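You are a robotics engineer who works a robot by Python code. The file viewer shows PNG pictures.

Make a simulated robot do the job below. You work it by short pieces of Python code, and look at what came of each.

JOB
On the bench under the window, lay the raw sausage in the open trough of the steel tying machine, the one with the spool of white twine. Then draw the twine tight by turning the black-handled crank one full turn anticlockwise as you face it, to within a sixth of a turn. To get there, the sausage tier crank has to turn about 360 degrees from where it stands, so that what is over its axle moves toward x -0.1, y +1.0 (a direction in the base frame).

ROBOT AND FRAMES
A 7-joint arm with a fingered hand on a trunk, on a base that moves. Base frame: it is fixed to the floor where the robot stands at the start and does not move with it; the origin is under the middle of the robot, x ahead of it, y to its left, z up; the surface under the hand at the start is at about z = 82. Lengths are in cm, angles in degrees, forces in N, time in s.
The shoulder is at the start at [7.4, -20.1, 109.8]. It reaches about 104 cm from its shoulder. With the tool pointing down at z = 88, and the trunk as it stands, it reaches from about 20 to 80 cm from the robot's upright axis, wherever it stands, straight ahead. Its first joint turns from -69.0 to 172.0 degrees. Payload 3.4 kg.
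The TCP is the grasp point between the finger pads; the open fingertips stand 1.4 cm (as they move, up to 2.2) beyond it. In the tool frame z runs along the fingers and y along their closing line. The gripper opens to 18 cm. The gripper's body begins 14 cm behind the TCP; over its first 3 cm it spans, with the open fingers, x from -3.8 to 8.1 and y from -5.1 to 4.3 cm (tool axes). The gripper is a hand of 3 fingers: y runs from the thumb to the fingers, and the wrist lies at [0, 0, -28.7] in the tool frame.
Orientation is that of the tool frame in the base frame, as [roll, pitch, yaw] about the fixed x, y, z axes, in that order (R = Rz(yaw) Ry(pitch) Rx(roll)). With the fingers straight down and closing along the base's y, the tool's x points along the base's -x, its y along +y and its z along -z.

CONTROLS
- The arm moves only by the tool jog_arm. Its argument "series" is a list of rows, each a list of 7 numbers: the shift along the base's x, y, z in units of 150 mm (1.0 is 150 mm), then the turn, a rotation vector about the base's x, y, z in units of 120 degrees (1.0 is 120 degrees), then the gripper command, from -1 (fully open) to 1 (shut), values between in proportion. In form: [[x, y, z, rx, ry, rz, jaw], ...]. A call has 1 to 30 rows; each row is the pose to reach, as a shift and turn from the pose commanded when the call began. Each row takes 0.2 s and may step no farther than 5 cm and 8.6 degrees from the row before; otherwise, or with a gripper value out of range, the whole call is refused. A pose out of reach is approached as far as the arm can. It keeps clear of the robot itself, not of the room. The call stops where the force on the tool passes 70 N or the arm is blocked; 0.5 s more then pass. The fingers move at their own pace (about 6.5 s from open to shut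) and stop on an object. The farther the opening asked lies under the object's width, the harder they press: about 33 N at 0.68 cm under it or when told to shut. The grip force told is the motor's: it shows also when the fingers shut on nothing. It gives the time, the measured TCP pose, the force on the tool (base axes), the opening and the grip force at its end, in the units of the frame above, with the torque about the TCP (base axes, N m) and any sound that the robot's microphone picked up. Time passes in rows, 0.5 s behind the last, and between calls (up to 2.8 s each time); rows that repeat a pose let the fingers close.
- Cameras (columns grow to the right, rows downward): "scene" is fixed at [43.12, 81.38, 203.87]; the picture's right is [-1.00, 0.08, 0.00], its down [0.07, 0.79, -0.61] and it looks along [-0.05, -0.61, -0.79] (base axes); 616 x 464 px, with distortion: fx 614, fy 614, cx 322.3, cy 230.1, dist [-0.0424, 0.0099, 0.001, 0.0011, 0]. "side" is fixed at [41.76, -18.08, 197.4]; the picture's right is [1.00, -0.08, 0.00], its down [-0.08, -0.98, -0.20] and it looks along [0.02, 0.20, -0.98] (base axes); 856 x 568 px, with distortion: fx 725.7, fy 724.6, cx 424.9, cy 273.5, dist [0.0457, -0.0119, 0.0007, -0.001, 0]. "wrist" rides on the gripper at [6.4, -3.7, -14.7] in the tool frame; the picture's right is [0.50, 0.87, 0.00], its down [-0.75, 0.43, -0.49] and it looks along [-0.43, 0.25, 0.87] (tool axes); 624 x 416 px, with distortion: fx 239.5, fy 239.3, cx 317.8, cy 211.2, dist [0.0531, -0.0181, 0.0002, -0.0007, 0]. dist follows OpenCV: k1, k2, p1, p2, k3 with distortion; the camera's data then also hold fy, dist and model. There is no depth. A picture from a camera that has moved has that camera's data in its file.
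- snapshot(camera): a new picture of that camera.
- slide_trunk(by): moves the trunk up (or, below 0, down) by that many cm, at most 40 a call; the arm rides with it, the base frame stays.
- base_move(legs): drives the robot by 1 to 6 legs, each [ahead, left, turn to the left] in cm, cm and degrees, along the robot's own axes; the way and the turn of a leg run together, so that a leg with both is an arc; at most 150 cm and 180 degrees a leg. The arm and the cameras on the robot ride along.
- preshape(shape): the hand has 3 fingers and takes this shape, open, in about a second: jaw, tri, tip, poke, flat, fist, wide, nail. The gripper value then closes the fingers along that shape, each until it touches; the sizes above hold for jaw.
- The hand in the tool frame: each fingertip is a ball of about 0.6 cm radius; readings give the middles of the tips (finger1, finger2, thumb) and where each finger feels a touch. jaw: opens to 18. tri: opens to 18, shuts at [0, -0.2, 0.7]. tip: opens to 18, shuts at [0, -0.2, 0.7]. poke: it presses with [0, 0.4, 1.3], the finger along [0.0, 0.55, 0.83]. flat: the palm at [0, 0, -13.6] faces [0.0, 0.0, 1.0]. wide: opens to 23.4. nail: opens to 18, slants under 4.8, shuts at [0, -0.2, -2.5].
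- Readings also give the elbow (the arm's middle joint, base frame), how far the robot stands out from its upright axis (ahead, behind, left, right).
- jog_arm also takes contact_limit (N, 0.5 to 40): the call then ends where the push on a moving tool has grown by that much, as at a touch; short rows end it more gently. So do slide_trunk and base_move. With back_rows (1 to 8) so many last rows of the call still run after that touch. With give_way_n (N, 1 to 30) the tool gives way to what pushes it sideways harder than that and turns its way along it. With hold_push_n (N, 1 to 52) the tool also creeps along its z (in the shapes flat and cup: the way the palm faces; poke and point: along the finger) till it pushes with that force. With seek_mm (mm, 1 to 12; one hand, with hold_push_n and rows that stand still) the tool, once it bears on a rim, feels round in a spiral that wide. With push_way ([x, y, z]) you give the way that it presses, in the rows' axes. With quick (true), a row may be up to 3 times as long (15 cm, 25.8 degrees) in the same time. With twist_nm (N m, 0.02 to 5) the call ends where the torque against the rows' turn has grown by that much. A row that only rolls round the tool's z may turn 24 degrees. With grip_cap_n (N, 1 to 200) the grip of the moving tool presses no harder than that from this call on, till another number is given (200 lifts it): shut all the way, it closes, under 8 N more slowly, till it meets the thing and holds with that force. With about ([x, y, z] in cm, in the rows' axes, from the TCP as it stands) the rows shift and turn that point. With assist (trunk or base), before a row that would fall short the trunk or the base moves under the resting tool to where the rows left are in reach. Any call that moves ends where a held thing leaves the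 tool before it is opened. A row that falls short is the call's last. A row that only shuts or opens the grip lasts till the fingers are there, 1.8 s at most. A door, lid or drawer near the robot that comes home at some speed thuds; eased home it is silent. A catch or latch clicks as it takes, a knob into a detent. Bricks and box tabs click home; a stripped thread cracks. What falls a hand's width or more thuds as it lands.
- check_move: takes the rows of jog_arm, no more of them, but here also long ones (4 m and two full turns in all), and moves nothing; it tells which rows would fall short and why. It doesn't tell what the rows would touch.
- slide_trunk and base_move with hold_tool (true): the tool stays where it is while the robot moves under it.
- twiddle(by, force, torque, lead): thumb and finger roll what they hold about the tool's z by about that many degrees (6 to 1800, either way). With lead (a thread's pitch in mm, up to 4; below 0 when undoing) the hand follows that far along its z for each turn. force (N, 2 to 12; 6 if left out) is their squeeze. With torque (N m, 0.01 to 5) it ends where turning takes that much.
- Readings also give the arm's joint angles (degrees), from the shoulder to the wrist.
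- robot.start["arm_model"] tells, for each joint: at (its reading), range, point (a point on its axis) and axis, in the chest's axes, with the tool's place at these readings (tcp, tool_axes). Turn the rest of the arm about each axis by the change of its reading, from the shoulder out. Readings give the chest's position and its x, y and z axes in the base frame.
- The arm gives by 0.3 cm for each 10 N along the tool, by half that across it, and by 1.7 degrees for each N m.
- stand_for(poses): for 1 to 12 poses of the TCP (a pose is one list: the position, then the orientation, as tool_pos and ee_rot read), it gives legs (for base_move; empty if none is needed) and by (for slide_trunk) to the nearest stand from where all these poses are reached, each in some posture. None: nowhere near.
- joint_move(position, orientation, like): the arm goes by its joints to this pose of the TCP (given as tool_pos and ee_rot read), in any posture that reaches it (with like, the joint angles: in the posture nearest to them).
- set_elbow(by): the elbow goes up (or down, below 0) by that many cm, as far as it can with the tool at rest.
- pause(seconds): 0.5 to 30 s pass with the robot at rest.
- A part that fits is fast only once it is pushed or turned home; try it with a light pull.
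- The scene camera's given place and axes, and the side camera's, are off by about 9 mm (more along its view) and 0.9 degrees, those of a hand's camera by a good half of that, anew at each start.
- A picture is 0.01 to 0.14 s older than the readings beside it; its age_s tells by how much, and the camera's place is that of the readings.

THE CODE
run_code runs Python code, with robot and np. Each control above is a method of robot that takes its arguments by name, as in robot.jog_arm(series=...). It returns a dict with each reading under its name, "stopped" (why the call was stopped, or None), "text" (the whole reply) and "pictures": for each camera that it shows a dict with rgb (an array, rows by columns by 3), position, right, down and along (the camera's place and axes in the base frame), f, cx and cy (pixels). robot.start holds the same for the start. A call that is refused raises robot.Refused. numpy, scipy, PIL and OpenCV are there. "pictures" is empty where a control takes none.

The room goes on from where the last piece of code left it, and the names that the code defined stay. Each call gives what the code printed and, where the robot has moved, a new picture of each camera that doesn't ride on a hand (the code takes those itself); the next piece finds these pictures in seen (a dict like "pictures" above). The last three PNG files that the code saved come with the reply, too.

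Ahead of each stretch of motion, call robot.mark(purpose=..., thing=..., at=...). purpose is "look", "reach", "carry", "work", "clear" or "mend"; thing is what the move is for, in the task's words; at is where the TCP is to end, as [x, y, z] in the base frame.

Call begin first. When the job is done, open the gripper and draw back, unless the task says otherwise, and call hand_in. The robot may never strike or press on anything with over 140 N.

Request:
begin()

```text
The code runs in /workdir/runs/start0.
clock: 0.0
tool_pos: [48.42, -19.02, 122.43]
ee_rot: [180.0, -0.1, -179.9]
wrist_force: [0.3, 0.3, 0.3]
ft_torque: [0.04, 0.0, 0.0]
grip_width: 18.01
gripper_force: 0.0
shape: jaw
fingertips: [[8.34, 4.78, 0.68], [-8.28, 4.9, 0.74], [0.0, -9.55, 0.71]]
joint angles: [153.9, 39.4, -107.3, 78.7, -53.0, 115.2, 131.4]
elbow: [27.17, -42.68, 134.95]
trunk travel left (down, up): [-20.7, 33.6]
robot x, y, heading: [-0.09, 0.05, 0.1]
stands out: [58.5, 25.5, 23.7, 50.8]
chest position: [5.81, -0.36, 110.08]
chest axes: [[0.9828, 0.0008, -0.1847], [0.0, 1.0, 0.0042], [0.1847, -0.0041, 0.9828]]
at 0 s; pictures: scene, side
```

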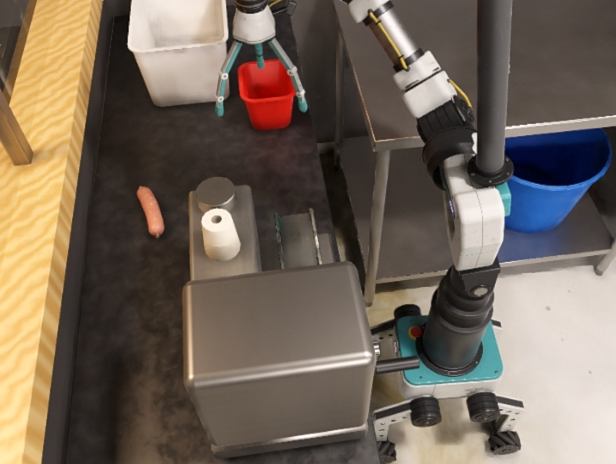

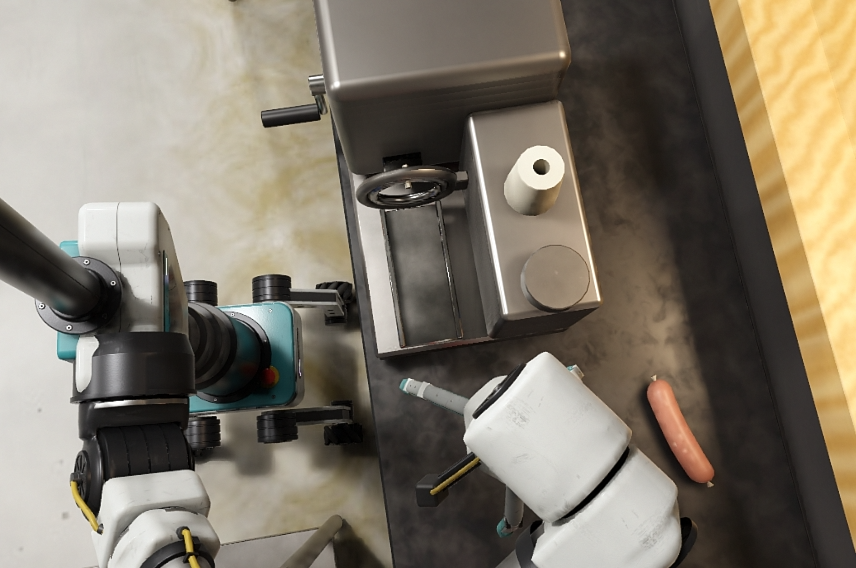

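```python
import cv2
from PIL import Image
s=robot.start
print({k:v for k,v in s.items() if k not in('pictures','text')})
P={}
for c in ['scene','side','wrist']:
    r=robot.snapshot(camera=c)
    P[c]=r['pictures'][c]
    print(c,{k:v for k,v in P[c].items() if k!='rgb'})
def crop(p,x0,y0,x1,y1,k,name):
    im=Image.fromarray(p['rgb']).crop((x0,y0,x1,y1)).resize((int((x1-x0)*k),int((y1-y0)*k)),Image.LANCZOS); im.save(name)
crop(P['scene'],120,150,460,464,3.5,'a.png')
crop(P['side'],240,40,620,380,3,'b.png')
crop(P['wrist'],0,0,624,416,2,'c.png')
```

```text
{'stopped': None, 'clock': 0.0, 'tool_pos': [48.42, -19.02, 122.43], 'ee_rot': [180.0, -0.1, -179.9], 'wrist_force': [0.3, 0.3, 0.3], 'ft_torque': [0.04, 0.0, 0.0], 'grip_width': 18.01, 'gripper_force': 0.0, 'shape': 'jaw', 'fingertips': [[8.34, 4.78, 0.68], [-8.28, 4.9, 0.74], [0.0, -9.55, 0.71]], 'joint angles': [153.9, 39.4, -107.3, 78.7, -53.0, 115.2, 131.4], 'elbow': [27.17, -42.68, 134.95], 'trunk travel left (down, up)': [-20.7, 33.6], 'robot x, y, heading': [-0.09, 0.05, 0.1], 'stands out': [58.5, 25.5, 23.7, 50.8], 'chest position': [5.81, -0.36, 110.08], 'chest axes': [[0.9828, 0.0008, -0.1847], [0.0, 1.0, 0.0042], [0.1847, -0.0041, 0.9828]], 'arm_model': {'at': [153.86, 39.42, -107.29, 78.74, -52.99, 115.15, 131.4], 'range': [[-66.0, 170.0], [-23.0, 147.0], [-147.0, 147.0], [2.0, 144.0], [-164.0, 164.0], [-115.0, 115.0], [-172.0, 172.0]], 'point': [[1.58, -12.14, 0.06], [1.58, -19.64, 0.09], [5.47, -26.94, 8.14], [16.27, -41.6, 28.24], [23.69, -37.22, 36.33], [33.6, -17.72, 48.53], [34.63, -17.76, 43.12]], 'axis': [[-0.0008, -1.0, 0.0041], [0.8993, -0.0025, -0.4373], [0.3373, -0.6324, 0.6973], [-0.776, 0.2326, 0.5863], [0.5886, 0.6011, 0.5405], [-0.6482, 0.7505, -0.1288], [0.1871, -0.007, -0.9823]], 'slides':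 [False, False, False, False, False, False, False], 'tcp': [38.98, -17.92, 20.31], 'tool_axes': [[-0.9823, 0.0006, -0.1871], [0.0019, 1.0, -0.0067], [0.1871, -0.007, -0.9823]]}}
scene {'position': array([ 43.12,  81.38, 203.87]), 'right': array([-0.9965,  0.0836,  0.    ]), 'down': array([ 0.0662,  0.7892, -0.6105]), 'along': array([-0.0511, -0.6084, -0.792 ]), 'f': 614.0, 'cx': 322.3, 'cy': 230.1, 'fy': 614.0, 'dist': array([-0.0424,  0.0099,  0.001 ,  0.0011,  0.    ]), 'model': 'radial', 'age_s': 0.097}
side {'position': array([ 41.76, -18.08, 197.4 ]), 'right': array([ 0.9969, -0.0789,  0.    ]), 'down': array([-0.0772, -0.9759, -0.2041]), 'along': array([ 0.0161,  0.2034, -0.979 ]), 'f': 725.7, 'cx': 424.9, 'cy': 273.5, 'fy': 724.6, 'dist': array([ 0.0457, -0.0119,  0.0007, -0.001 ,  0.    ]), 'model': 'radial', 'age_s': 0.104}
wrist {'position': array([ 41.9 , -22.58, 137.22]), 'right': array([-0.499 ,  0.8666,  0.0009]), 'down': array([0.7548, 0.4341, 0.4918]), 'along': array([ 0.4258,  0.246 , -0.8707]), 'f': 239.5, 'cx': 317.8, 'cy': 211.2, 'fy': 239.3, 'dist': array([ 0.0531, -0.0181,  0.0002, -0.0007,  0.    ]), 'model': 'radial', 'age_s': 0.108}
at 0 s; pictures: a.png, b.png, c.png
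```

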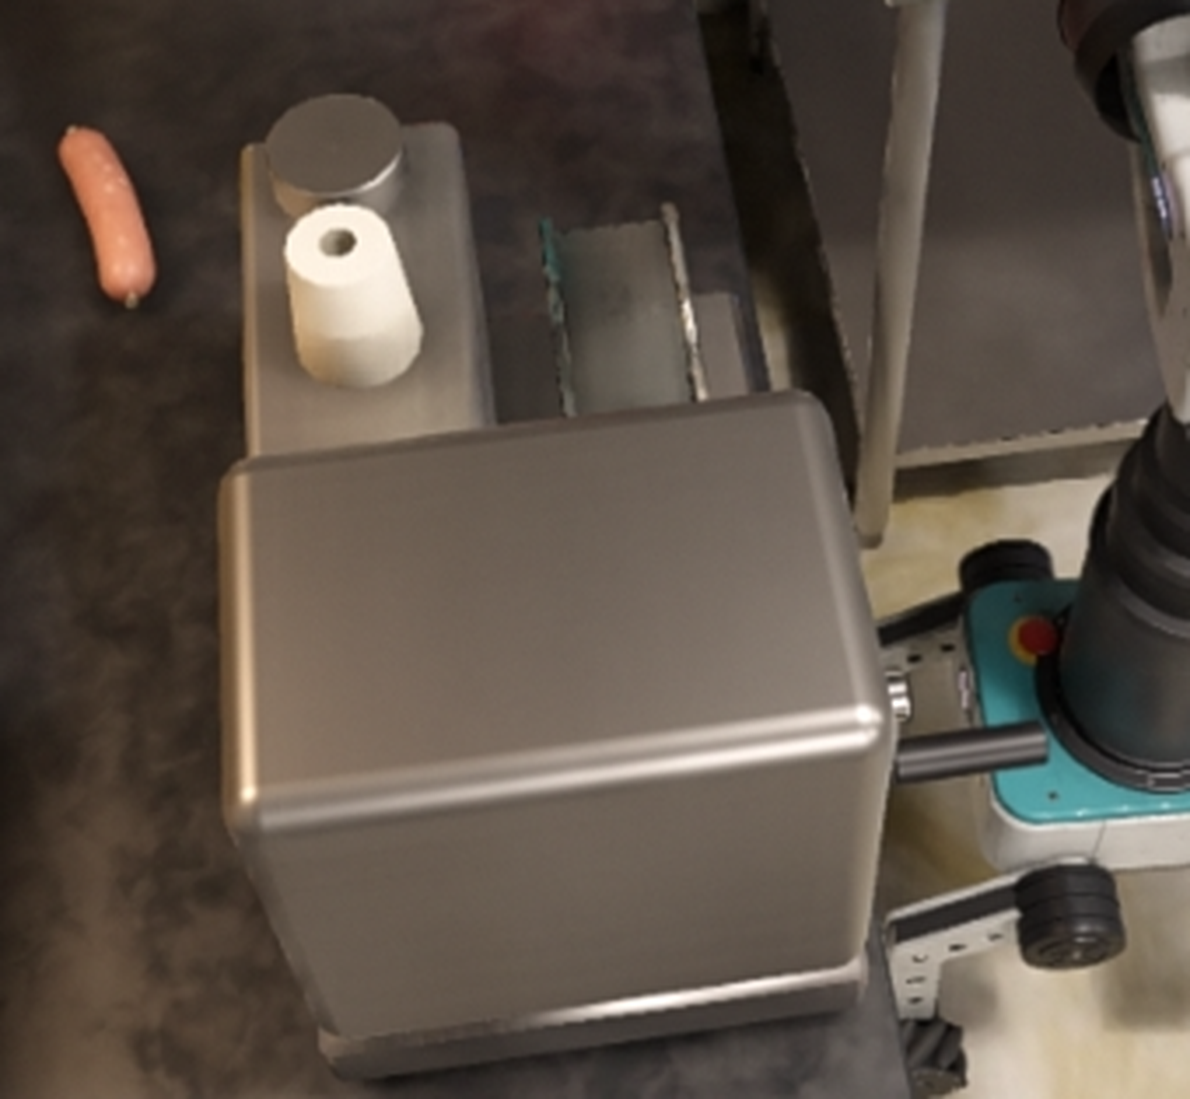

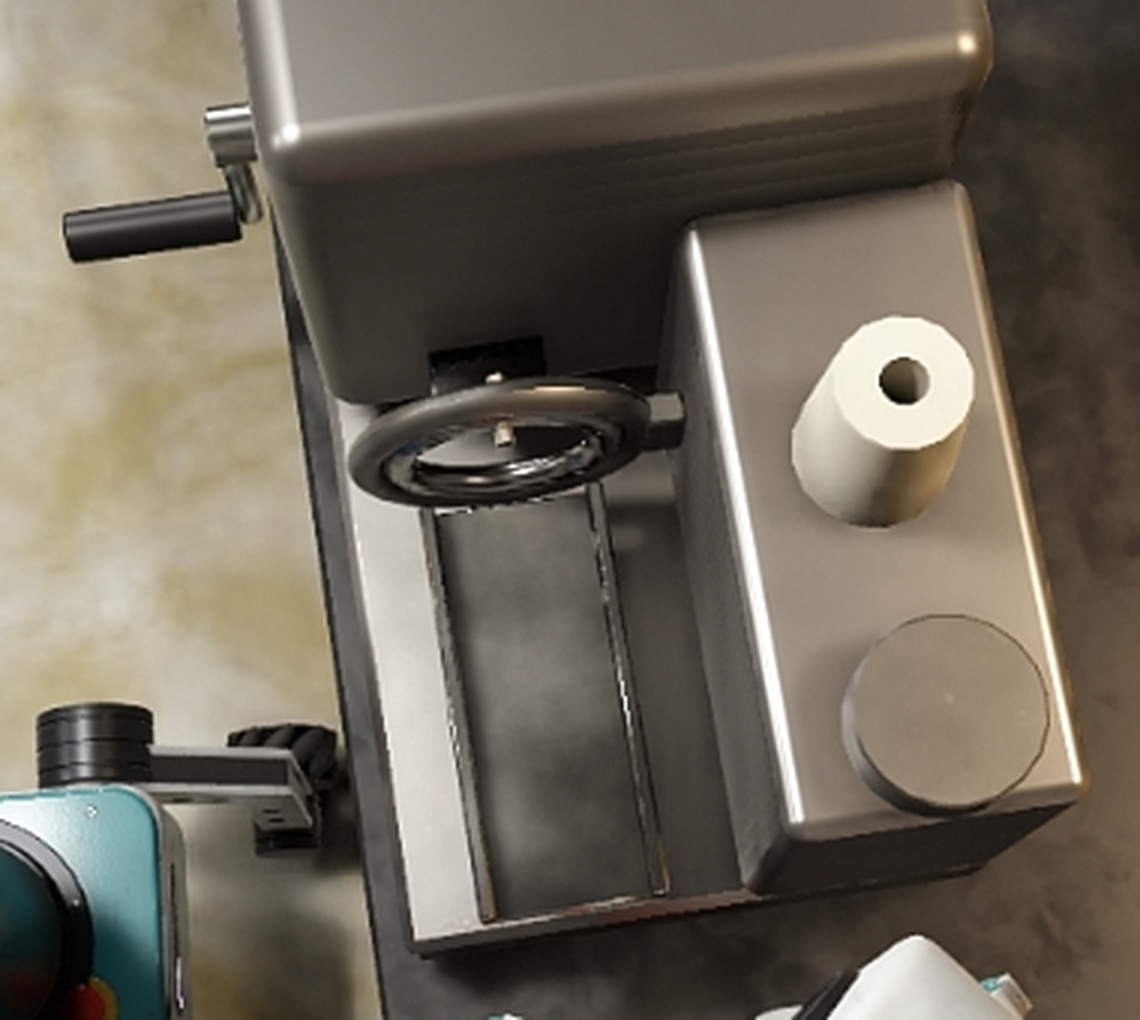

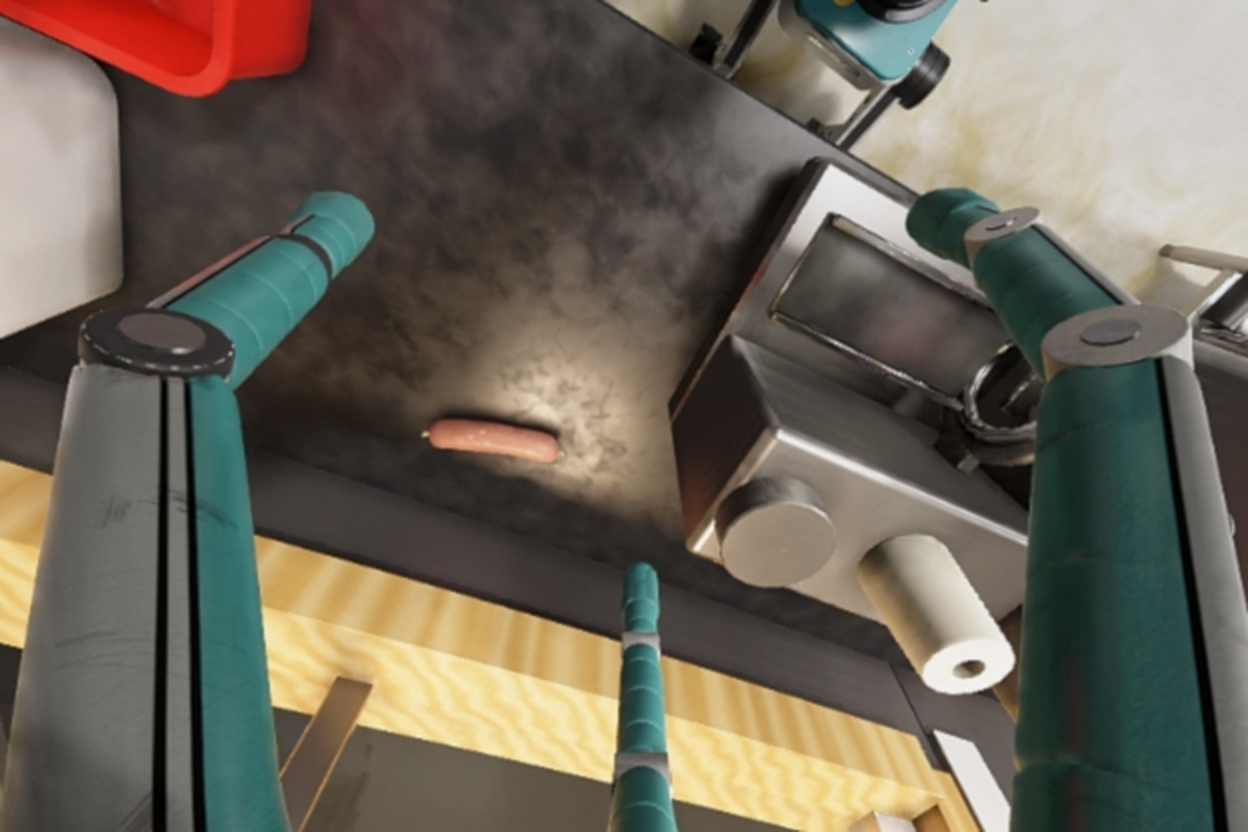

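```python
from PIL import ImageDraw
def K(p): return np.array([[p['f'],0,p['cx']],[0,p.get('fy',p['f']),p['cy']],[0,0,1]])
def Rc(p): return np.array([p['right'],p['down'],p['along']])
def ray(p,uv):
    n=cv2.undistortPoints(np.array([[uv]],float),K(p),np.array(p['dist']))[0,0]
    d=Rc(p).T@np.array([n[0],n[1],1]); return np.array(p['position'],float),d/np.linalg.norm(d)
def proj(p,X):
    X=np.atleast_2d(np.array(X,float)); Xc=(X-p['position'])@Rc(p).T
    return cv2.projectPoints(Xc,np.zeros(3),np.zeros(3),K(p),np.array(p['dist']))[0][:,0].squeeze()
def onz(p,uv,z):
    o,d=ray(p,uv); return o+d*(z-o[2])/d[2]
def tri(obs):
    A=np.zeros((3,3));b=np.zeros(3);rs=[ray(p,uv) for p,uv in obs]
    for o,d in rs:
        M=np.eye(3)-np.outer(d,d);A+=M;b+=M@o
    X=np.linalg.solve(A,b)
    return X.round(2),[round(float(np.linalg.norm(np.cross(X-o,d))),2) for o,d in rs]
def tile(p,x0,y0,x1,y1,k,step=10,pts=None):
    im=Image.fromarray(p['rgb']).crop((x0,y0,x1,y1)).resize((int((x1-x0)*k),int((y1-y0)*k)),Image.BICUBIC)
    d=ImageDraw.Draw(im)
    for x in range((x0//step+1)*step,x1,step):
        X=(x-x0+.5)*k; d.line([X,0,X,8],fill='yellow'); d.text((X-8,9),str(x),fill='yellow')
        for y in range((y0//step+1)*step,y1,step):
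            Y=(y-y0+.5)*k; d.point([(X,Y),(X+1,Y),(X,Y+1),(X-1,Y),(X,Y-1)],fill='cyan')
    for y in range((y0//step+1)*step,y1,step):
        Y=(y-y0+.5)*k; d.line([0,Y,8,Y],fill='yellow'); d.text((10,Y-5),str(y),fill='yellow')
    if pts is not None:
        for u,v in np.atleast_2d(pts):
            X=(u-x0+.5)*k;Y=(v-y0+.5)*k; d.ellipse([X-3,Y-3,X+3,Y+3],outline='red')
    return im
def hcat(ims,name):
    W=sum(i.width for i in ims)+5*len(ims);H=max(i.height for i in ims)
    o=Image.new('RGB',(W,H));x=0
    for i in ims:o.paste(i,(x,0));x+=i.width+5
    o.save(name)
hcat([tile(P['scene'],360,325,430,395,10),tile(P['side'],250,60,340,140,9)],'a.png')
hcat([tile(P['scene'],125,175,180,250,7),tile(P['side'],635,365,725,495,5),tile(P['wrist'],200,190,295,250,6)],'b.png')
hcat([tile(P['scene'],265,195,345,280,6),tile(P['side'],370,190,480,370,4),tile(P['wrist'],375,70,510,220,4)],'c.png')
```

```text
at 0 s; pictures: a.png, b.png, c.png
```

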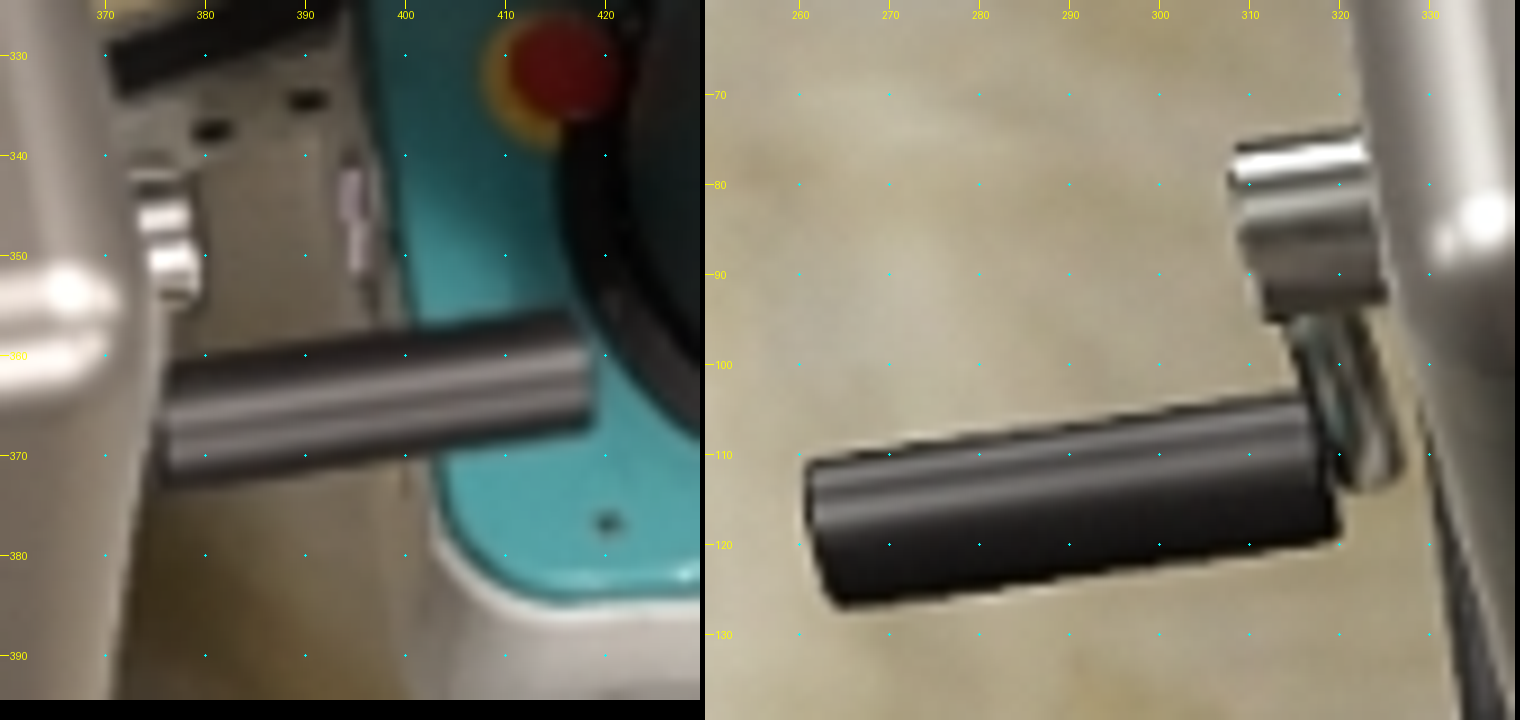

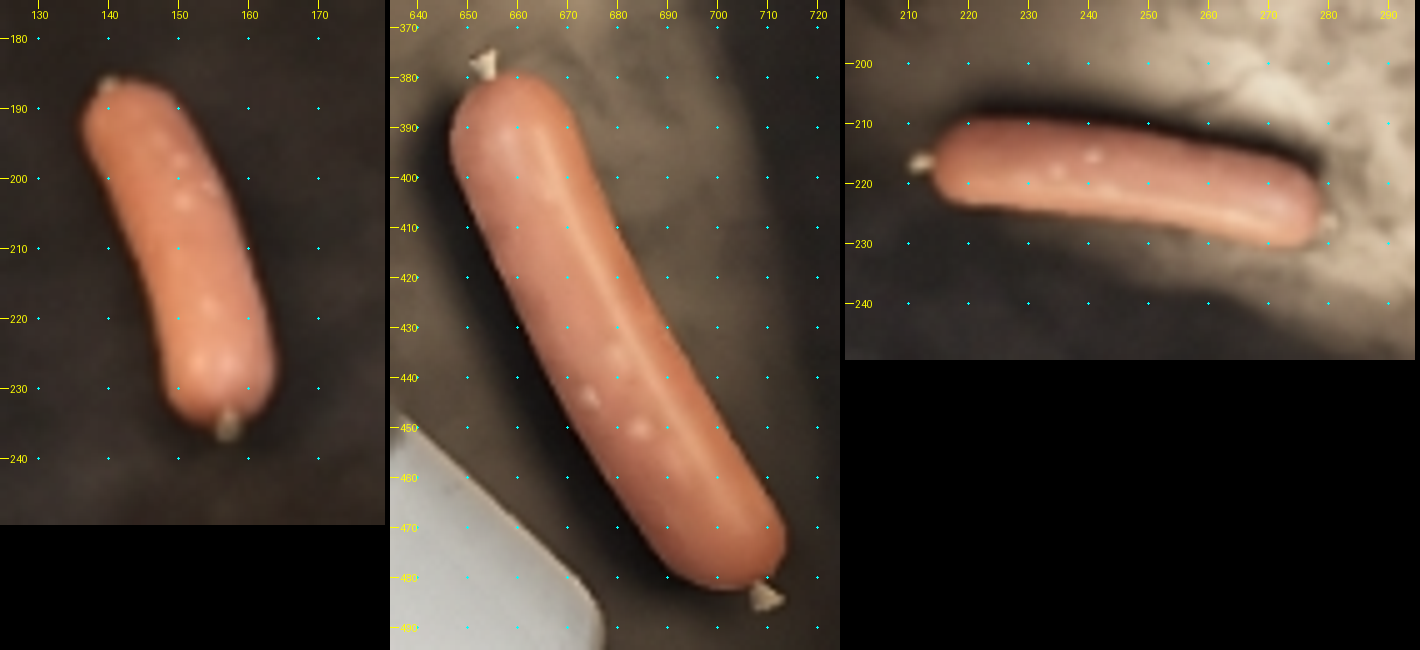

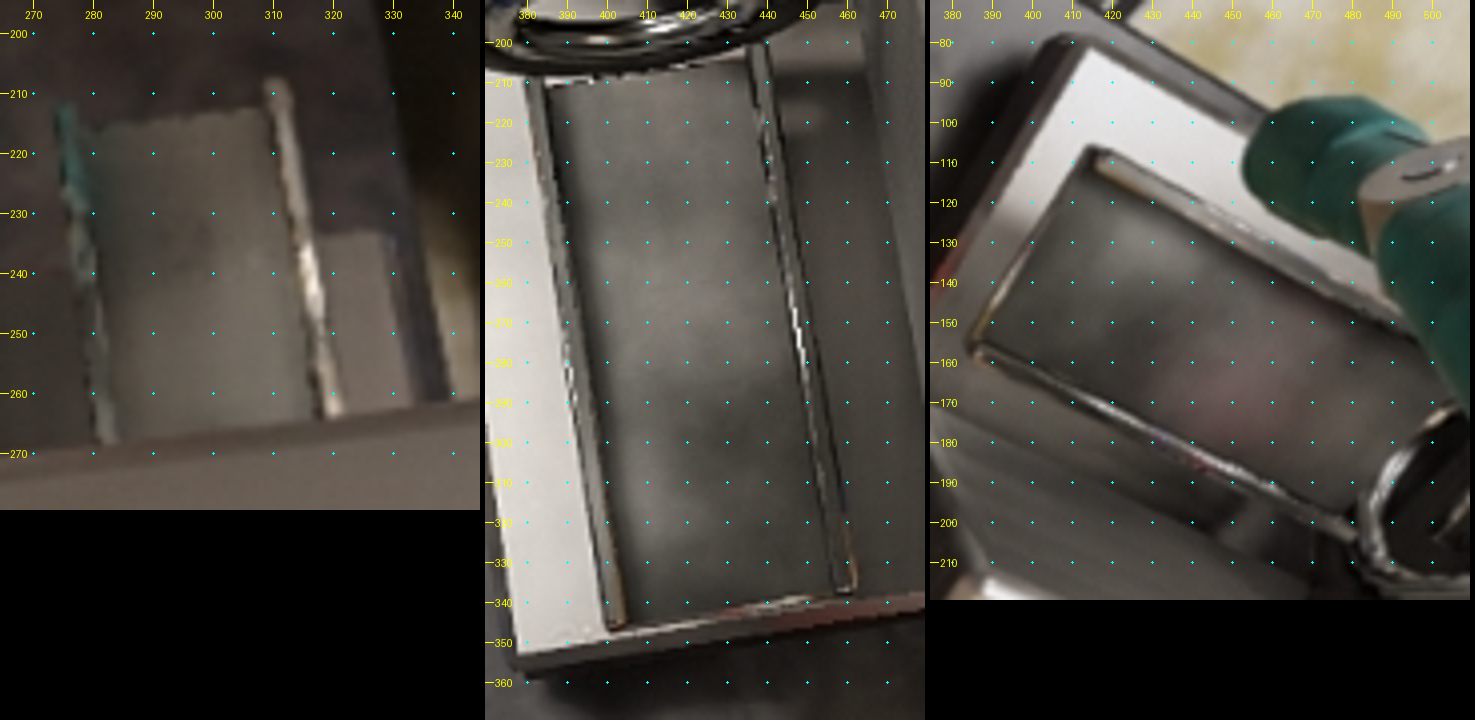

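```python
from scipy.spatial.transform import Rotation as Rot
sc,sd,wr=P['scene'],P['side'],P['wrist']
F={'s_far':[(sc,(157,235.8)),(sd,(653.3,377)),(wr,(280,226.3))],
's_near':[(sc,(140,186.6)),(sd,(709.7,484)),(wr,(212,216.7))],
'spot1':[(sc,(150.6,203.3)),(sd,(684.6,450)),(wr,(235,218))],
'spot2':[(sc,(154.5,201.3)),(sd,(674.5,444)),(wr,(241,215.5))],
'trL':[(sc,(310,208)),(sd,(402.3,346)),(wr,(415,106.5))],
'trR':[(sc,(275,212.5)),(sd,(460,337)),(wr,(386,158))],
'base':[(sc,(328,233.5)),(sd,(377.5,352.5)),(wr,(414.5,81.5))],
'spool':[(sc,(216,219)),(sd,(541,166.5)),(wr,(483.5,334))],
'disc':[(sc,(215.3,190.7)),(sd,(556.3,276.7)),(wr,(388.5,272))],
'hend':[(sc,(418,361.5)),(sd,(262,118.8))],
'hub':[(sc,(379,348)),(sd,(309.7,85.5))],
}
for k,o in F.items():
    print(k,tri(o), tri(o[:2])[0], tri(o[1:])[0] if len(o)>2 else '')
R0=Rot.from_euler('xyz',s['ee_rot'],degrees=True).as_matrix()
tips=np.array(s['fingertips'])@R0.T+s['tool_pos']
print(tips)
hcat([tile(sc,205,40,320,125,6,pts=proj(sc,tips)),tile(sd,390,350,600,550,4,pts=proj(sd,tips))],'a.png')
tile(wr,0,0,624,416,2,step=50,pts=proj(wr,tips)).save('b.png')
```

```text
s_far (array([ 77.22, -13.58,  82.91]), [0.89, 0.58, 0.36]) [ 77.1  -13.5   82.79] [ 78.09 -13.55  82.12]
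s_near (array([ 82.9 , -30.  ,  83.51]), [0.92, 0.7, 0.33]) [ 82.82 -29.86  83.45] [ 84.02 -30.23  82.44]
spot1 (array([ 80.17, -24.76,  83.02]), [1.38, 0.67, 0.74]) [ 80.02 -24.76  82.41] [ 80.78 -24.92  83.31]
spot2 (array([ 78.38, -23.79,  84.27]), [0.88, 0.67, 0.27]) [ 78.3 -23.7  84.2] [ 79.5  -23.9   83.02]
trL (array([38.72, -7.33, 96.89]), [0.26, 0.78, 0.53]) [38.98 -7.19 97.05] [38.86 -7.37 97.07]
trR (array([46.89, -6.5 , 97.18]), [0.49, 0.67, 0.19]) [46.98 -6.58 97.06] [47.12 -6.53 97.27]
base (array([34.71, -6.85, 87.61]), [0.36, 0.76, 0.41]) [34.91 -6.84 87.53] [35.1  -7.29 89.67]
spool (array([ 56.92,  10.47, 117.26]), [0.45, 0.68, 0.3]) [ 57.08  10.31 116.88] [ 57.05  10.26 117.54]
disc (array([ 58.29,  -1.64, 111.34]), [0.58, 0.72, 0.21]) [ 58.39  -1.8  111.09] [ 58.64  -1.58 111.23]
hend (array([20.17, 29.99, 92.52]), [0.27, 0.27]) [20.17 29.99 92.52] 
hub (array([ 28.75,  30.64, 101.06]), [0.37, 0.37]) [ 28.75  30.64 101.06] 
[[ 40.07049591 -14.25456537 121.76455707]
 [ 56.69013113 -14.10555842 121.67554981]
 [ 48.4354287  -28.56998762 121.72000108]]
at 0 s; pictures: a.png, b.png
```

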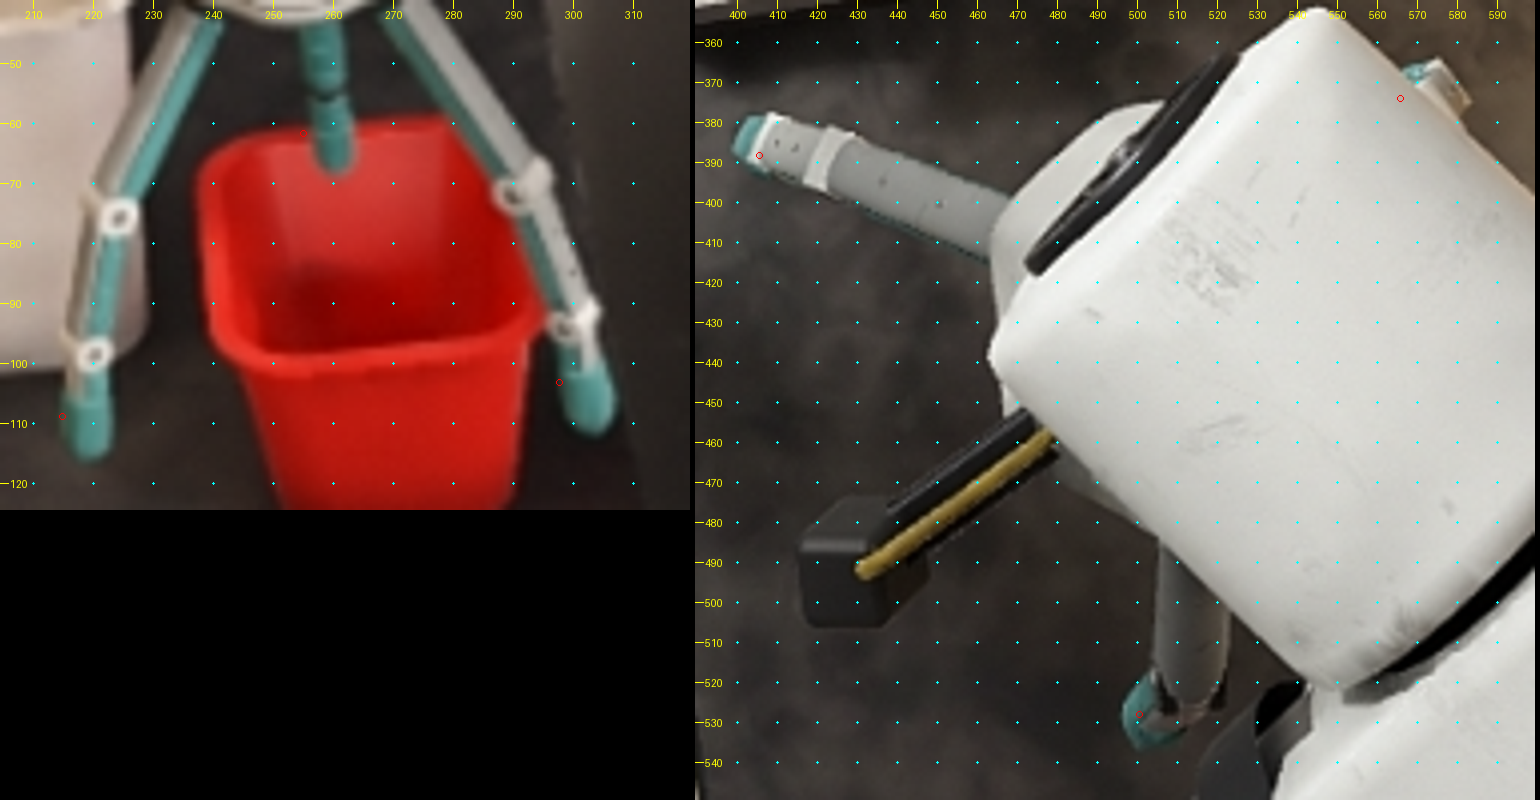

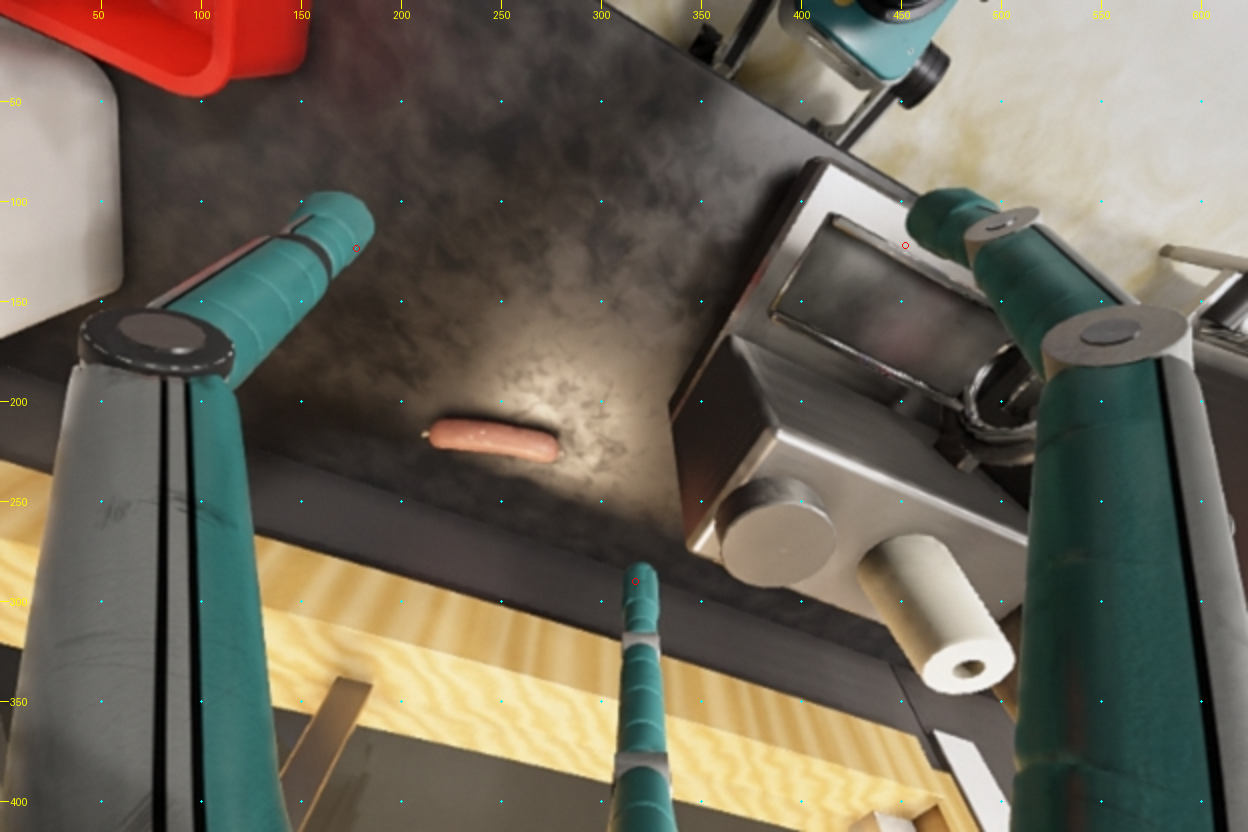

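```python
from scipy.optimize import least_squares
def Rtool(r): return Rot.from_euler('xyz',r['ee_rot'],degrees=True).as_matrix()
sc['cam']='scene';sd['cam']='side';wr['cam']='wrist'
def corr(p,e):
    q=dict(p);R=Rc(p)
    q['position']=np.array(p['position'])+R.T@e[:3]
    R2=Rot.from_rotvec(np.radians(e[3:])).as_matrix()@R
    q['right'],q['down'],q['along']=R2
    return q
KN=[(sc,tips[0],(302.8,107.8),1),(sc,tips[1],(219.3,112.3),1),(sc,tips[2],(260.5,65.3),1),
    (sd,tips[0],(404,384.5),1.5),(sd,tips[2],(501.5,528),2.5),
    (wr,tips[0],(468,110),4),(wr,tips[1],(320.3,288.5),2),(wr,tips[2],(170,112),4)]
def bundle(F,KN,zpri={},verbose=True):
    names=list(F);X0=np.concatenate([tri(F[k])[0] for k in names]);ci={'scene':0,'side':1,'wrist':2}
    sig=np.array([[.5,.5,.9,.52,.52,.52]]*2+[[.3,.3,.55,.3,.3,.3]])
    def res(x):
        E=x[:18].reshape(3,6);X=x[18:].reshape(-1,3);r=[(E/sig).ravel()]
        for k,Xk in zip(names,X):
            for p,uv in F[k]: r.append((proj(corr(p,E[ci[p['cam']]]),Xk)-uv)/0.8)
            if k in zpri: r.append([(Xk[2]-zpri[k][0])/zpri[k][1]])
        for p,Xk,uv,sg in KN: r.append((proj(corr(p,E[ci[p['cam']]]),Xk)-uv)/sg)
        return np.concatenate(r)
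    o=least_squares(res,np.r_[np.zeros(18),X0],loss='soft_l1',f_scale=2)
    E=dict(zip(ci,o.x[:18].reshape(3,6)));X=dict(zip(names,o.x[18:].reshape(-1,3)))
    C=np.sqrt(np.diag(np.linalg.inv(o.jac.T@o.jac)))[18:].reshape(-1,3)
    if verbose:
        for k in E:print(k,E[k].round(2))
        for k,c in zip(names,C):print(k,X[k].round(2),c.round(2),[np.round(proj(corr(p,E[p['cam']]),X[k])-uv,1).tolist() for p,uv in F[k]])
        print([np.round(proj(corr(p,E[p['cam']]),Xk)-uv,1).tolist() for p,Xk,uv,sg in KN])
    return E,X
F.pop('spot1');F.pop('spot2');F.pop('base')
E,X=bundle(F,KN,{'s_far':(83.7,.7),'s_near':(83.7,.7)})
def Rdown(a):
    a=np.radians(a);y=np.array([np.cos(a),np.sin(a),0]);z=np.array([0,0,-1.]);return np.c_[np.cross(y,z),y,z]
p0=np.array(s['tool_pos'])
def row(p,R,g,p0,R0): return [*((np.array(p)-p0)/15),*(Rot.from_matrix(R@R0.T).as_rotvec(degrees=True)/120),g]
for a in (19,199):
    rows=[row((79,-22,98),Rdown(a),0,p0,R0),row((79.5,-22,84),Rdown(a),0,p0,R0),row((70,-22,104),Rdown(a),0,p0,R0),row((45,-18,106),Rdown(a-14),0,p0,R0),row((42,2,105),Rdown(a-14),0,p0,R0),row((42,2,97),Rdown(a-14),0,p0,R0)]
    print(a,robot.check_move(series=rows)['text'])
```

```text
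scene [ 0.05 -0.21  0.02 -0.28  0.4   0.35]
side [0.03 0.08 0.52 0.2  0.1  0.23]
wrist [-0.24  0.34  1.04  0.08  0.1  -0.2 ]
s_far [ 77.34 -13.77  83.59] [0.26 0.22 0.38] [[-0.3, -0.4], [0.3, 0.0], [0.7, -0.6]]
s_near [ 83.17 -30.    84.06] [0.29 0.25 0.41] [[-0.1, 0.3], [-0.2, 0.2], [-0.1, 0.3]]
trL [39.34 -7.74 97.78] [0.14 0.16 0.32] [[0.2, 0.2], [-0.3, 0.7], [0.2, 0.7]]
trR [47.36 -6.96 98.07] [0.15 0.16 0.31] [[-0.3, -0.3], [0.2, -0.6], [-0.2, -0.8]]
spool [ 57.24   9.81 117.28] [0.16 0.19 0.19] [[0.2, -0.1], [0.1, -0.1], [-0.1, -0.0]]
disc [ 58.59  -2.16 111.65] [0.15 0.15 0.21] [[-0.0, 0.1], [-0.7, -0.2], [-0.7, 0.4]]
hend [20.41 29.05 92.96] [0.28 0.32 0.5 ] [[0.4, -0.1], [0.3, -0.0]]
hub [ 28.95  29.77 101.37] [0.24 0.3  0.41] [[-0.2, 0.0], [-0.1, 0.0]]
[[-0.3, -0.5], [0.6, 0.3], [-0.2, 0.4], [2.0, 1.2], [-0.5, -1.2], [-0.4, -1.9], [0.4, 1.4], [1.5, -0.7]]
19 would fall short: row 4, 5, 6 (row 4: joint 3, 7 at its end (1 is at the shoulder); short by 25.3 cm and 15.0 degrees; another posture of the arm reaches the last pose; with assist the robot looks for a place from which the rows are in reach)
fingertips at the last pose, as now bent (base frame): [[45.9, 10.9, 96.4], [47.3, -5.7, 96.4], [32.2, 1.4, 96.4]]
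199 every row is in reach
fingertips at the last pose, as now bent (base frame): [[37.7, -6.5, 96.4], [36.3, 10.1, 96.4], [51.4, 3.0, 96.4]]
at 0 s; pictures: scene, side
```

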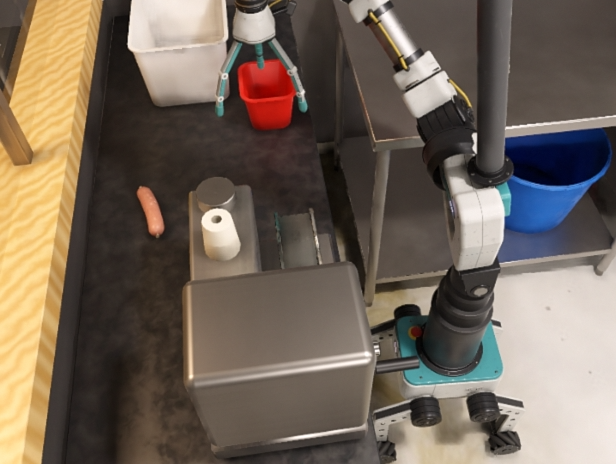

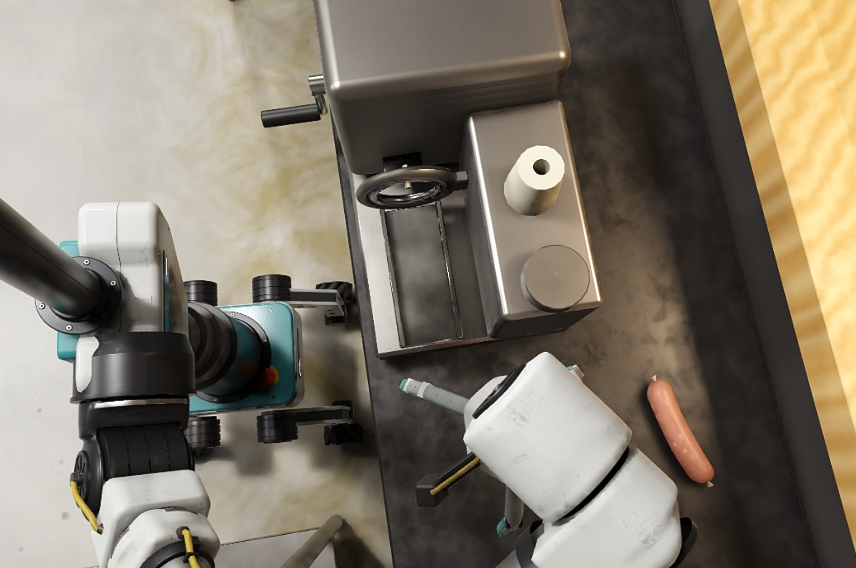

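```python
scc,sdc,wrc=corr(sc,E['scene']),corr(sd,E['side']),corr(wr,E['wrist'])
def smask(p):
    a=p['rgb'].astype(float);m=((a[...,0]-a[...,1])>28)&(a[...,0]>1.25*a[...,1])
    m=cv2.morphologyEx(m.astype(np.uint8),cv2.MORPH_CLOSE,np.ones((5,5),np.uint8))
    return m
def saus(p,guess,z):
    m=smask(p);n,l=cv2.connectedComponents(m);u,v=proj(p,guess).round().astype(int)
    mm=(l==l[v,u]);assert l[v,u]>0
    vs,us=np.nonzero(mm);Q=np.array([onz(p,(a,b),z) for a,b in zip(us,vs)])[:,:2]
    c=Q.mean(0);w,V=np.linalg.eigh(np.cov((Q-c).T));ax=V[:,1]*np.sign(V[1,1]);nn=np.array([ax[1],-ax[0]])
    t=(Q-c)@ax;q=(Q-c)@nn
    print('c',c.round(2),'ang',np.degrees(np.arctan2(ax[1],ax[0])).round(1),'len',t.min().round(1),t.max().round(1))
    print([(t0,round((q[abs(t-t0)<.5].max()+q[abs(t-t0)<.5].min())/2,2),round(np.ptp(q[abs(t-t0)<.5]),2)) for t0 in(-6,-3,0,3,6)])
    return c,ax
for p in(scc,sdc,wrc): saus(p,(79.4,-22,83.8),83.8)
for n,uv,z in [('back',(728,240),82),('back',(800,540),82),('trfarL',(382,210),97.9),('trfarR',(437.5,202),97.9),('edge',(360,260),82),('edge',(392,560),82)]:
    print(n,onz(sdc,uv,z).round(1))
print('housing corner',tri([(sdc,(503,316)),(wrc,(389,216)),(scc,(250,186))]))
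print('housing corner2',tri([(sdc,(601,302)),(wrc,(345,273)),(scc,(190,192))]))
print('main corner',tri([(sdc,(333,88)),(scc,(353,264))]),tri([(sdc,(565,56)),(scc,(186,284))]))
print('floor end',tri([(sdc,(431,341.5)),(scc,(293,214)),(wrc,(401,133))]))
for z in (100,104,108):print(z,onz(sdc,(356,196),z).round(1),onz(sdc,(456,180),z).round(1),onz(sdc,(404,168),z+6).round(1))
# arm model
am=s['arm_model']
def fk(q):
    T=np.eye(4);pts=[]
    for i in range(7):
        a=np.array(am['axis'][i]);a/=np.linalg.norm(a);p=np.array(am['point'][i])
        pts.append(T[:3,:3]@p+T[:3,3])
        R=Rot.from_rotvec(a*np.radians(q[i]-am['at'][i])).as_matrix();M=np.eye(4);M[:3,:3]=R;M[:3,3]=p-R@p;T=T@M
    return T[:3,:3]@am['tcp']+T[:3,3],T[:3,:3]@np.array(am['tool_axes']).T,np.array(pts)
pp,RR,pts=fk(s['joint angles']);C=np.array(s['chest axes']).T
print(C@pp+s['chest position'],(pts@C.T+s['chest position']).round(1))
```

```text
c [ 79.59 -21.91] ang 109.6 len -9.3 8.6
[(-6, np.float64(0.08), np.float64(4.18)), (-3, np.float64(-0.1), np.float64(4.23)), (0, np.float64(-0.23), np.float64(4.03)), (3, np.float64(-0.12), np.float64(4.13)), (6, np.float64(0.14), np.float64(4.24))]
c [ 79.82 -22.1 ] ang 110.1 len -8.3 8.3
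[(-6, np.float64(0.15), np.float64(3.95)), (-3, np.float64(-0.14), np.float64(4.12)), (0, np.float64(-0.2), np.float64(4.08)), (3, np.float64(-0.11), np.float64(4.03)), (6, np.float64(0.18), np.float64(4.26))]
c [ 79.82 -22.11] ang 110.5 len -8.2 8.4
[(-6, np.float64(0.01), np.float64(4.59)), (-3, np.float64(-0.05), np.float64(4.84)), (0, np.float64(-0.2), np.float64(4.97)), (3, np.float64(0.07), np.float64(4.71)), (6, np.float64(0.24), np.float64(4.75))]
back [92.8  7.3 82. ]
back [ 95.9 -38.9  82. ]
trfarL [37.8 11.8 97.9]
trfarR [45.8 12.4 97.9]
edge [33.1  8.4 82. ]
edge [ 35.3 -37.6  82. ]
housing corner (array([ 52.14,  -5.9 , 108.53]), [0.15, 0.2, 0.27])
housing corner2 (array([ 64.36,  -5.16, 108.31]), [0.09, 0.14, 0.07])
main corner (array([ 33.62,  21.43, 117.01]), [0.17, 0.17]) (array([ 61.74,  23.43, 117.04]), [0.18, 0.18])
floor end (array([43.28, -7.06, 97.02]), [0.21, 0.06, 0.18])
100 [ 34.4  13.5 100. ] [ 48.5  14.8 100. ] [ 41.4  14.9 106. ]
104 [ 34.7  12.2 104. ] [ 48.2  13.4 104. ] [ 41.4  13.4 110. ]
108 [ 35.1  10.9 108. ] [ 48.  12. 108.] [ 41.4  12.  114. ]
[ 47.8613887  -18.34807566 122.80213418] [[  7.4 -12.5 109.8]
 [  7.4 -20.  109.8]
 [ 12.7 -27.3 117. ]
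 [ 27.  -42.1 134.7]
 [ 35.8 -37.7 141.3]
 [ 47.8 -18.3 151.5]
 [ 47.8 -18.3 146. ]]
at 0 s; pictures: none, as the robot has not moved
```

```python
from scipy.spatial.transform import Slerp
from scipy.interpolate import BSpline
last=s
def show(r):
    global last;last=r
    print({k:v for k,v in r.items() if k not in('pictures','text','chest axes','arm_model')})
def curve(ctrl,n,ease=True):
    ctrl=np.array(ctrl,float);k=min(3,len(ctrl)-1)
    t=np.r_[[0]*k,np.linspace(0,1,len(ctrl)-k+1),[1]*k]
    D=BSpline(t,ctrl,k)(np.linspace(0,1,400));L=np.r_[0,np.cumsum(np.linalg.norm(np.diff(D,axis=0),axis=1))]+np.linspace(0,1e-9,400)
    u=np.arange(1,n+1)/n
    if ease:u=0.3*u+0.7*(0.5-0.5*np.cos(np.pi*u))
    return np.array([np.interp(u*L[-1],L,D[:,i]) for i in range(3)]).T,u
def path(ctrl,R1,g,n,ease=True,p0=None,R0=None):
    p0=np.array(last['tool_pos']) if p0 is None else p0;R0=Rtool(last) if R0 is None else R0
    pts,u=curve([p0]+list(ctrl),n,ease)
    Rs=Slerp([0,1],Rot.from_matrix([R0,R0 if R1 is None else R1]))(np.clip(u,0,1)).as_matrix()
    return [[float(v) for v in row(p,R,g,p0,R0)] for p,R in zip(pts,Rs)]
Rg=Rdown(200);cs=np.array([79.68,-22.15,83.9])
pg=cs+0.85*Rg[:,1]
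rows=path([(72,-22,116),(pg[0],pg[1],104),(pg[0],pg[1],93)],Rg,-0.2,20)
print(robot.check_move(series=rows)['text'])
robot.mark(purpose='reach',thing='raw sausage',at=[float(pg[0]),float(pg[1]),84.6])
show(robot.jog_arm(series=rows))
w1=robot.snapshot(camera='wrist')['pictures']['wrist'];w1['cam']='wrist';r1=last
tile(w1,0,0,624,416,2,step=50,pts=proj(corr(w1,E['wrist']),[X['s_far'],X['s_near'],cs])).save('a.png')
```

```text
every row is in reach
fingertips at the last pose, as now bent (base frame): [[77.0, -31.7, 92.4], [71.3, -16.1, 92.4], [87.7, -19.0, 92.4]]
{'stopped': None, 'clock': 5.4, 'tool_pos': [78.66, -22.23, 93.05], 'ee_rot': [179.9, 0.1, -70.3], 'wrist_force': [0.2, 0.4, 0.9], 'ft_torque': [0.04, 0.0, 0.03], 'grip_width': 10.87, 'gripper_force': 0.1, 'shape': 'jaw', 'fingertips': [[5.27, 3.05, 0.82], [-5.23, 3.05, 0.86], [-0.02, -6.01, 0.84]], 'joint angles': [115.2, 20.1, -109.6, 29.8, -70.9, 94.9, -11.6], 'elbow': [43.56, -30.31, 118.29], "joints allow a turn about the tool's z of": [180.0, -160.0], 'trunk travel left (down, up)': [-20.7, 33.6], 'robot x, y, heading': [-0.09, 0.05, 0.1], 'stands out': [87.2, 25.5, 23.7, 38.2], 'chest position': [5.92, -0.41, 110.01]}
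at 5 s; pictures: scene, side, a.png
```

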